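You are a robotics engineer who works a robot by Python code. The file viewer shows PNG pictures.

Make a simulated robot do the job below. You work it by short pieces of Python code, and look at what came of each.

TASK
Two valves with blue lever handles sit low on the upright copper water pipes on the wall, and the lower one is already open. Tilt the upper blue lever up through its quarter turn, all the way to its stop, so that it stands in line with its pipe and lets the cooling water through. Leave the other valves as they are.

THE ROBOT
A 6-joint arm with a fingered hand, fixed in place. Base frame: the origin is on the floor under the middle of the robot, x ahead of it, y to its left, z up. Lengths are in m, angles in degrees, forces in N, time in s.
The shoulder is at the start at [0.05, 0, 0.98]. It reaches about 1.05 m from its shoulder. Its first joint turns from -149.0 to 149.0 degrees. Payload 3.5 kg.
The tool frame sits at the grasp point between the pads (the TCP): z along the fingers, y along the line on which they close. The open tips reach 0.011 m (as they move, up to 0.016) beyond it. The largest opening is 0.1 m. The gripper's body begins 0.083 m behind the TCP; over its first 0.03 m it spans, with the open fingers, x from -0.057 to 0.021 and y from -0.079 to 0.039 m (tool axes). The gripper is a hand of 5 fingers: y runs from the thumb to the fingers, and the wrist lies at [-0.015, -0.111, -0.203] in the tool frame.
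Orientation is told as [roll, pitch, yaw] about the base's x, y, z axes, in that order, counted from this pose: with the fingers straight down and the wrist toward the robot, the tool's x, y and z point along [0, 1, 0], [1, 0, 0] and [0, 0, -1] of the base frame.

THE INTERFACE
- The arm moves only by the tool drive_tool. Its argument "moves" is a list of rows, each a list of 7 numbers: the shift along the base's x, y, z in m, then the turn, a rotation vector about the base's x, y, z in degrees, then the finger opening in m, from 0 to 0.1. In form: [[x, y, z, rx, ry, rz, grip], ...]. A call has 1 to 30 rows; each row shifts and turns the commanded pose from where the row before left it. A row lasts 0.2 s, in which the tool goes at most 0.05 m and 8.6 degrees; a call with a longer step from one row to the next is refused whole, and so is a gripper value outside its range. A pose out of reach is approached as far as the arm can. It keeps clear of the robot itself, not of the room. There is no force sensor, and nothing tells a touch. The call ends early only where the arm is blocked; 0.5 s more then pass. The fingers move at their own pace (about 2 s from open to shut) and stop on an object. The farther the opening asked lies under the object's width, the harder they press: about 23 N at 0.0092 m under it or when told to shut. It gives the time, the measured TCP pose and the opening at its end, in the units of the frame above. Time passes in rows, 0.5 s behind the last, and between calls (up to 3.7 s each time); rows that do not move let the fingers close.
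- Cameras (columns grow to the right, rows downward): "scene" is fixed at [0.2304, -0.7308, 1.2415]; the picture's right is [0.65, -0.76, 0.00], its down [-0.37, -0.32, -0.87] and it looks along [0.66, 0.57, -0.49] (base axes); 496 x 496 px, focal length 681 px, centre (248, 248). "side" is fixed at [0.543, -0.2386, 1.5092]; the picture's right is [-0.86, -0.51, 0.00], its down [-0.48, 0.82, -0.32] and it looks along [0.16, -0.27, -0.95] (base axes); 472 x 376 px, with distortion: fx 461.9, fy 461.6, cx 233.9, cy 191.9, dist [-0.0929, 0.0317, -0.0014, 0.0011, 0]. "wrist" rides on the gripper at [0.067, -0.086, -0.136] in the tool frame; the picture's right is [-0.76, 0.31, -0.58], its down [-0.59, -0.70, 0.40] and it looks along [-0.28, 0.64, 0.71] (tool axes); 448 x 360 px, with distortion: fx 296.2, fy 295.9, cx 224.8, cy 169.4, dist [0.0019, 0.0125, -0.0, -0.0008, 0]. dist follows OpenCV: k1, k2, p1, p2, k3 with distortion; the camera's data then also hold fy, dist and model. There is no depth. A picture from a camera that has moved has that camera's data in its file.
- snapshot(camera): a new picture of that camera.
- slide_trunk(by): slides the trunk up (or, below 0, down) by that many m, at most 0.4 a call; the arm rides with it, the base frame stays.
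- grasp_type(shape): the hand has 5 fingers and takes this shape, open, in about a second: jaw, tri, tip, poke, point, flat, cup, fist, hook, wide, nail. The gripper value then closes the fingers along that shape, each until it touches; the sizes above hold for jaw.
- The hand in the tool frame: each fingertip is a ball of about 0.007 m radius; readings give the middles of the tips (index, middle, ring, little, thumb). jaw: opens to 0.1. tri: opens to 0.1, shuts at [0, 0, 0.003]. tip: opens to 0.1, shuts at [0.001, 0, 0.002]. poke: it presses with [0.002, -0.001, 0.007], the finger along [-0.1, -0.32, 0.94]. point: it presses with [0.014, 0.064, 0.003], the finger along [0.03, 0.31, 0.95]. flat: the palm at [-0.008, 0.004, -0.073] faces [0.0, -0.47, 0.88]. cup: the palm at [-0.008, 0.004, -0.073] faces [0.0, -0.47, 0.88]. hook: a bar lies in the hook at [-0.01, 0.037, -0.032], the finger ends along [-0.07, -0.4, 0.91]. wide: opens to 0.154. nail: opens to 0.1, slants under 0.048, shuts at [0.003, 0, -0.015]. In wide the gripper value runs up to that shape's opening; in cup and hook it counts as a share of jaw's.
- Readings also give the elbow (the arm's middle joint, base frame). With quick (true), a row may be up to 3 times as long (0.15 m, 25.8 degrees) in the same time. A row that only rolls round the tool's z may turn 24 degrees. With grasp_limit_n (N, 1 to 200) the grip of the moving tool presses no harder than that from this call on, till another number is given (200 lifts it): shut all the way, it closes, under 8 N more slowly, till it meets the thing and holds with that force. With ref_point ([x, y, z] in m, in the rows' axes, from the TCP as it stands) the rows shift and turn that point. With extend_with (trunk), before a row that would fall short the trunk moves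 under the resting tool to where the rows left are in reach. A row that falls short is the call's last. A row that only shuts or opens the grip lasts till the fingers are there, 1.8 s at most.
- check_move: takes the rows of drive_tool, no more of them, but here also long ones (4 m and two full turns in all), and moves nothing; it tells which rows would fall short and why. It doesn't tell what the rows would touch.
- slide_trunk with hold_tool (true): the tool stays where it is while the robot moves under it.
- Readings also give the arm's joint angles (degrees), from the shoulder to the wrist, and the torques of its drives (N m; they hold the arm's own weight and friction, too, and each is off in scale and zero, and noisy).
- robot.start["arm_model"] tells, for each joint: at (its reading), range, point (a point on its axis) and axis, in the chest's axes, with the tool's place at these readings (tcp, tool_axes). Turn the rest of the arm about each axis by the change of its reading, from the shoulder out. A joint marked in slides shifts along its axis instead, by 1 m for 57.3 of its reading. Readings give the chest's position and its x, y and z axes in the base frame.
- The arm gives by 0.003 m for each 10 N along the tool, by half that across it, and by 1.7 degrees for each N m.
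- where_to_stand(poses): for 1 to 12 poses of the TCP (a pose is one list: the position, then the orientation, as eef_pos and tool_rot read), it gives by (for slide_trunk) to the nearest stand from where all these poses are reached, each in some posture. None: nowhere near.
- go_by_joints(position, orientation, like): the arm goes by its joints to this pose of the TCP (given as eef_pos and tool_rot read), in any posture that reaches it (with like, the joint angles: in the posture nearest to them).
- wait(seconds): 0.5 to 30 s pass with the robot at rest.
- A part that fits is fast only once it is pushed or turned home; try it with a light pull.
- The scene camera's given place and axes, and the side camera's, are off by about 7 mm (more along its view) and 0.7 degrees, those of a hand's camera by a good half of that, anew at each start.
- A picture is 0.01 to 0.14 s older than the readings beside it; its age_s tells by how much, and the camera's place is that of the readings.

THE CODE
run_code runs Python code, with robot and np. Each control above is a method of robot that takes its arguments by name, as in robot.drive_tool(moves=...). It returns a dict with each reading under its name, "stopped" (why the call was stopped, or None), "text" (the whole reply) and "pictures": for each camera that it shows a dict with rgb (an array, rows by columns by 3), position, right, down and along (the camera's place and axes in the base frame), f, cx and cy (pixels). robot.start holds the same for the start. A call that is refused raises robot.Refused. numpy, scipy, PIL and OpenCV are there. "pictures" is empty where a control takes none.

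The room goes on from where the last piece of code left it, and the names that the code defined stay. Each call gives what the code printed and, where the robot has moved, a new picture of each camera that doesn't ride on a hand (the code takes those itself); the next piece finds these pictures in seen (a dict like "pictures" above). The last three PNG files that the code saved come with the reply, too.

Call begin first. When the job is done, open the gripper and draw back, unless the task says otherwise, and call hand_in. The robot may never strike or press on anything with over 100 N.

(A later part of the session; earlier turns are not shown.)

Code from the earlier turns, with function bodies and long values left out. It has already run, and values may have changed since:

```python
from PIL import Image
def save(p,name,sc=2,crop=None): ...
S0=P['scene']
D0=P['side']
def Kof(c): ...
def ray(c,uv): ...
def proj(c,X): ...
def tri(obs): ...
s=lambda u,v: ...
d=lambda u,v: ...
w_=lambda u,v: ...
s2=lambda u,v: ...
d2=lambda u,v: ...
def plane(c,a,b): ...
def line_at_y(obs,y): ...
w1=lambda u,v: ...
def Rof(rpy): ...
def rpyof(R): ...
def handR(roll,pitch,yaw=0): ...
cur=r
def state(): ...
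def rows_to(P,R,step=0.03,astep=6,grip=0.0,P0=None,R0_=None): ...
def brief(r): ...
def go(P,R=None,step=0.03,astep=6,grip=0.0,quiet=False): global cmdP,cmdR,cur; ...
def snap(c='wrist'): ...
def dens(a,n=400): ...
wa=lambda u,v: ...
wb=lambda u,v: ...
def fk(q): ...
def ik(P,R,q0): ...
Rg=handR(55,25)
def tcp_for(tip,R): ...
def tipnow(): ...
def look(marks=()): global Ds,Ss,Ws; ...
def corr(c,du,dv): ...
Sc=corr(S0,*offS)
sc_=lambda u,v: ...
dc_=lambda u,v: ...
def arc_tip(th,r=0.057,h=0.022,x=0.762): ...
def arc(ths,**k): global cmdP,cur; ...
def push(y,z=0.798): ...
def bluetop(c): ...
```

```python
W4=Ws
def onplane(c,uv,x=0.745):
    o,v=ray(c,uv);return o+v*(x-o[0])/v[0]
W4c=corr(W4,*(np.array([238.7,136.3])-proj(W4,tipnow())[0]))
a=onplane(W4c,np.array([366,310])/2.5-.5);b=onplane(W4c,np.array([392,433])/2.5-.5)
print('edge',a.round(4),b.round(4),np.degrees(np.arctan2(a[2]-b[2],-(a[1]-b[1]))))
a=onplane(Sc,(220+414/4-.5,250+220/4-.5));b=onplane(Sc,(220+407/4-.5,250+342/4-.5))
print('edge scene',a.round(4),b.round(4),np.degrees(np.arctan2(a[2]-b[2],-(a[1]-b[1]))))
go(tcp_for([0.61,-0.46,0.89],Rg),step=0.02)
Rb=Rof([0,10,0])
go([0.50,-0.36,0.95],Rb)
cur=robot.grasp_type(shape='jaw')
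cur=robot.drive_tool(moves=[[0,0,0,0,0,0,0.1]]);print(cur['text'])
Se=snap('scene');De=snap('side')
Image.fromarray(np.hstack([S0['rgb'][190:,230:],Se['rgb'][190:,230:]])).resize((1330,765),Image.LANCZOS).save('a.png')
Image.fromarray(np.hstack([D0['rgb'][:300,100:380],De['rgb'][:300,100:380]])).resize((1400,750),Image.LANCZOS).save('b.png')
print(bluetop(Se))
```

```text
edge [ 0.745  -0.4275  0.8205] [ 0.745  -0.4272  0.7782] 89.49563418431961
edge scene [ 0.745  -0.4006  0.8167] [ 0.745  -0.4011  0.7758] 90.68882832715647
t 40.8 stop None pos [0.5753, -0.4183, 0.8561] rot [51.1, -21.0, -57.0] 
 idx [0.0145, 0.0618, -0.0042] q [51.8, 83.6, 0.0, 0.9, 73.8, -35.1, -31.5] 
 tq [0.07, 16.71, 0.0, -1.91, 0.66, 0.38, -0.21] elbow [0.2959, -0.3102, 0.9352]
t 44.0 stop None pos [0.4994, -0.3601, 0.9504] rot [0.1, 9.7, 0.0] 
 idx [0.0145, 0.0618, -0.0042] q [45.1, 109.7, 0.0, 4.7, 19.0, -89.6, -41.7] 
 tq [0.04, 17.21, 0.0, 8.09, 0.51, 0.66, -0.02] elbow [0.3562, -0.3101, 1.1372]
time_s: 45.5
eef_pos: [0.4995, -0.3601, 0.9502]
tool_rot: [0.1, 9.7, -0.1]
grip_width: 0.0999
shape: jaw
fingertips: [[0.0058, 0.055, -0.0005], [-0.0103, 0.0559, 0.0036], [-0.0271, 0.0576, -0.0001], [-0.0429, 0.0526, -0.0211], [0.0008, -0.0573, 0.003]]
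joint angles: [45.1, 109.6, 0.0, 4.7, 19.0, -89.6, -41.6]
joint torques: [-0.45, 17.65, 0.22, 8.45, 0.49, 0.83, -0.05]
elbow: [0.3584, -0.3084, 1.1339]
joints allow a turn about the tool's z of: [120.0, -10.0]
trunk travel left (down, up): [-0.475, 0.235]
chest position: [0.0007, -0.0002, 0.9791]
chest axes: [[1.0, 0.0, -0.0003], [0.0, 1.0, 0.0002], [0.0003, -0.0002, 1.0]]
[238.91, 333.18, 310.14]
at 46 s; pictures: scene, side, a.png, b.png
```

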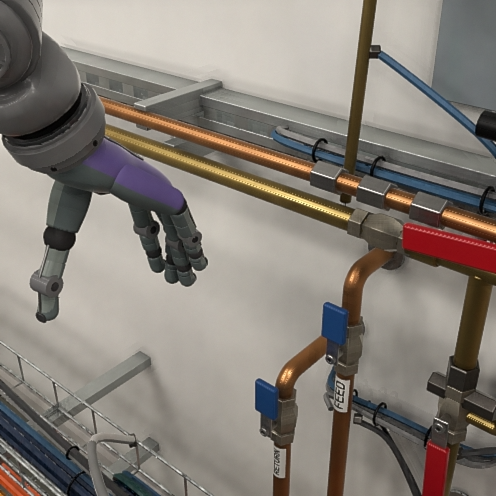

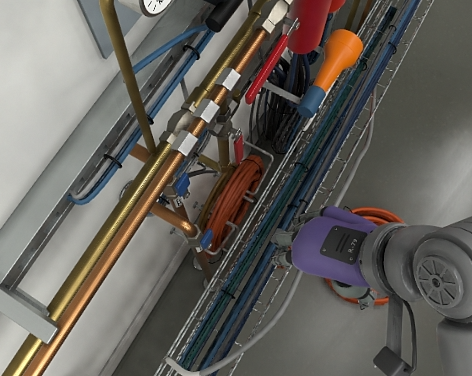

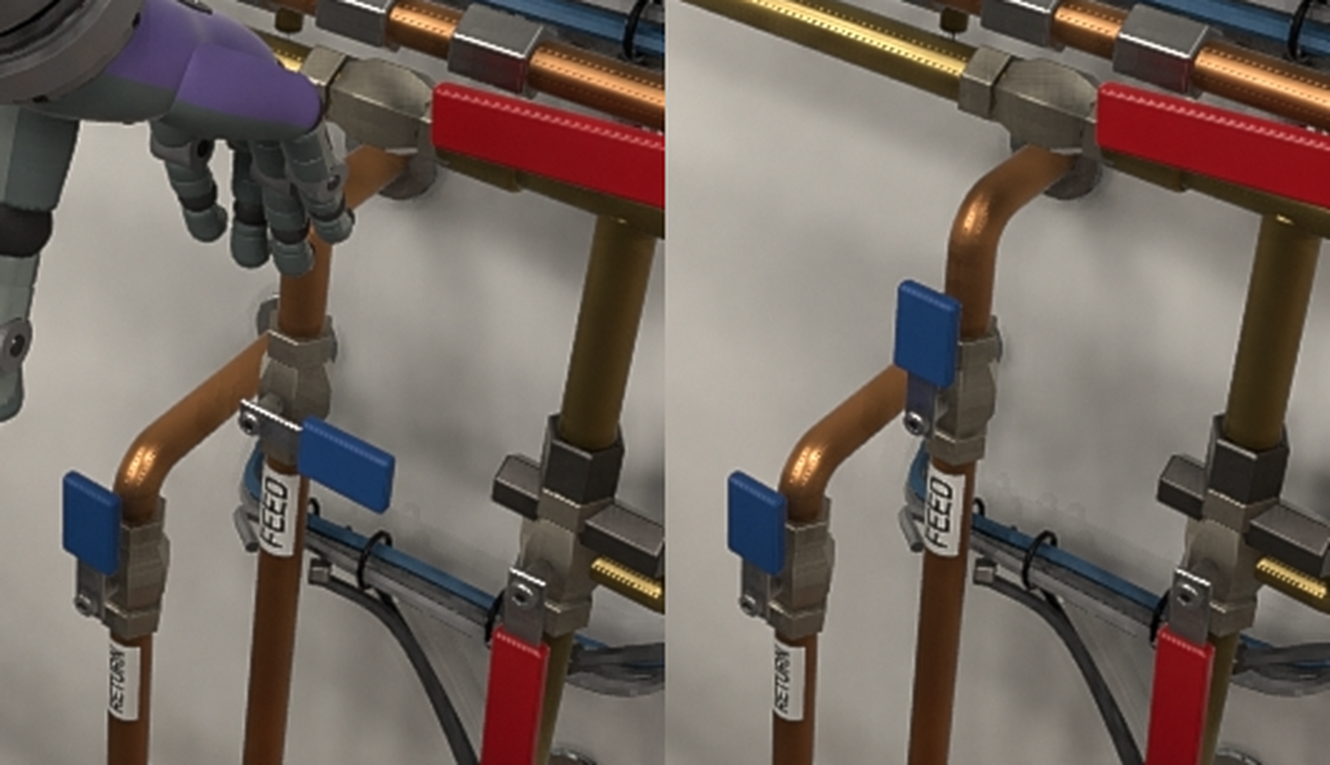

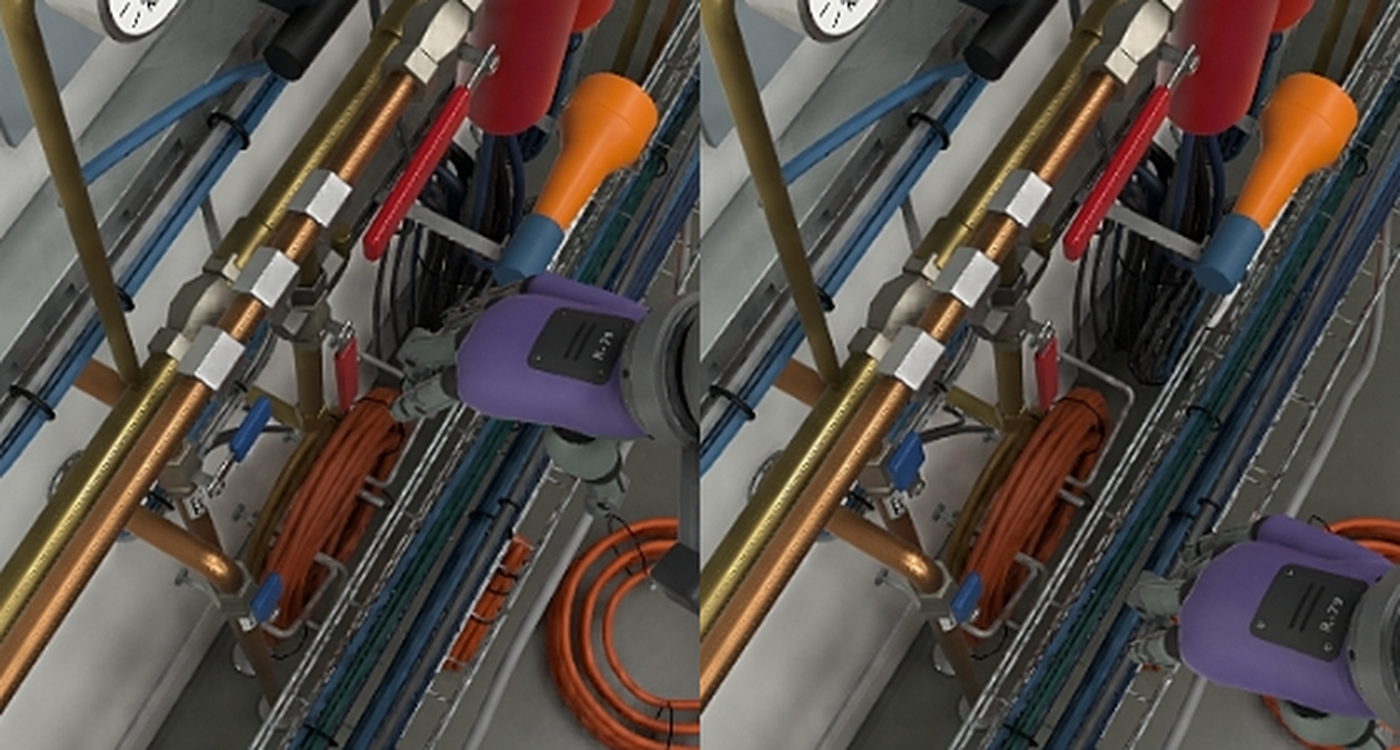

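Request:
hand_in()

```text
Handed in.
```

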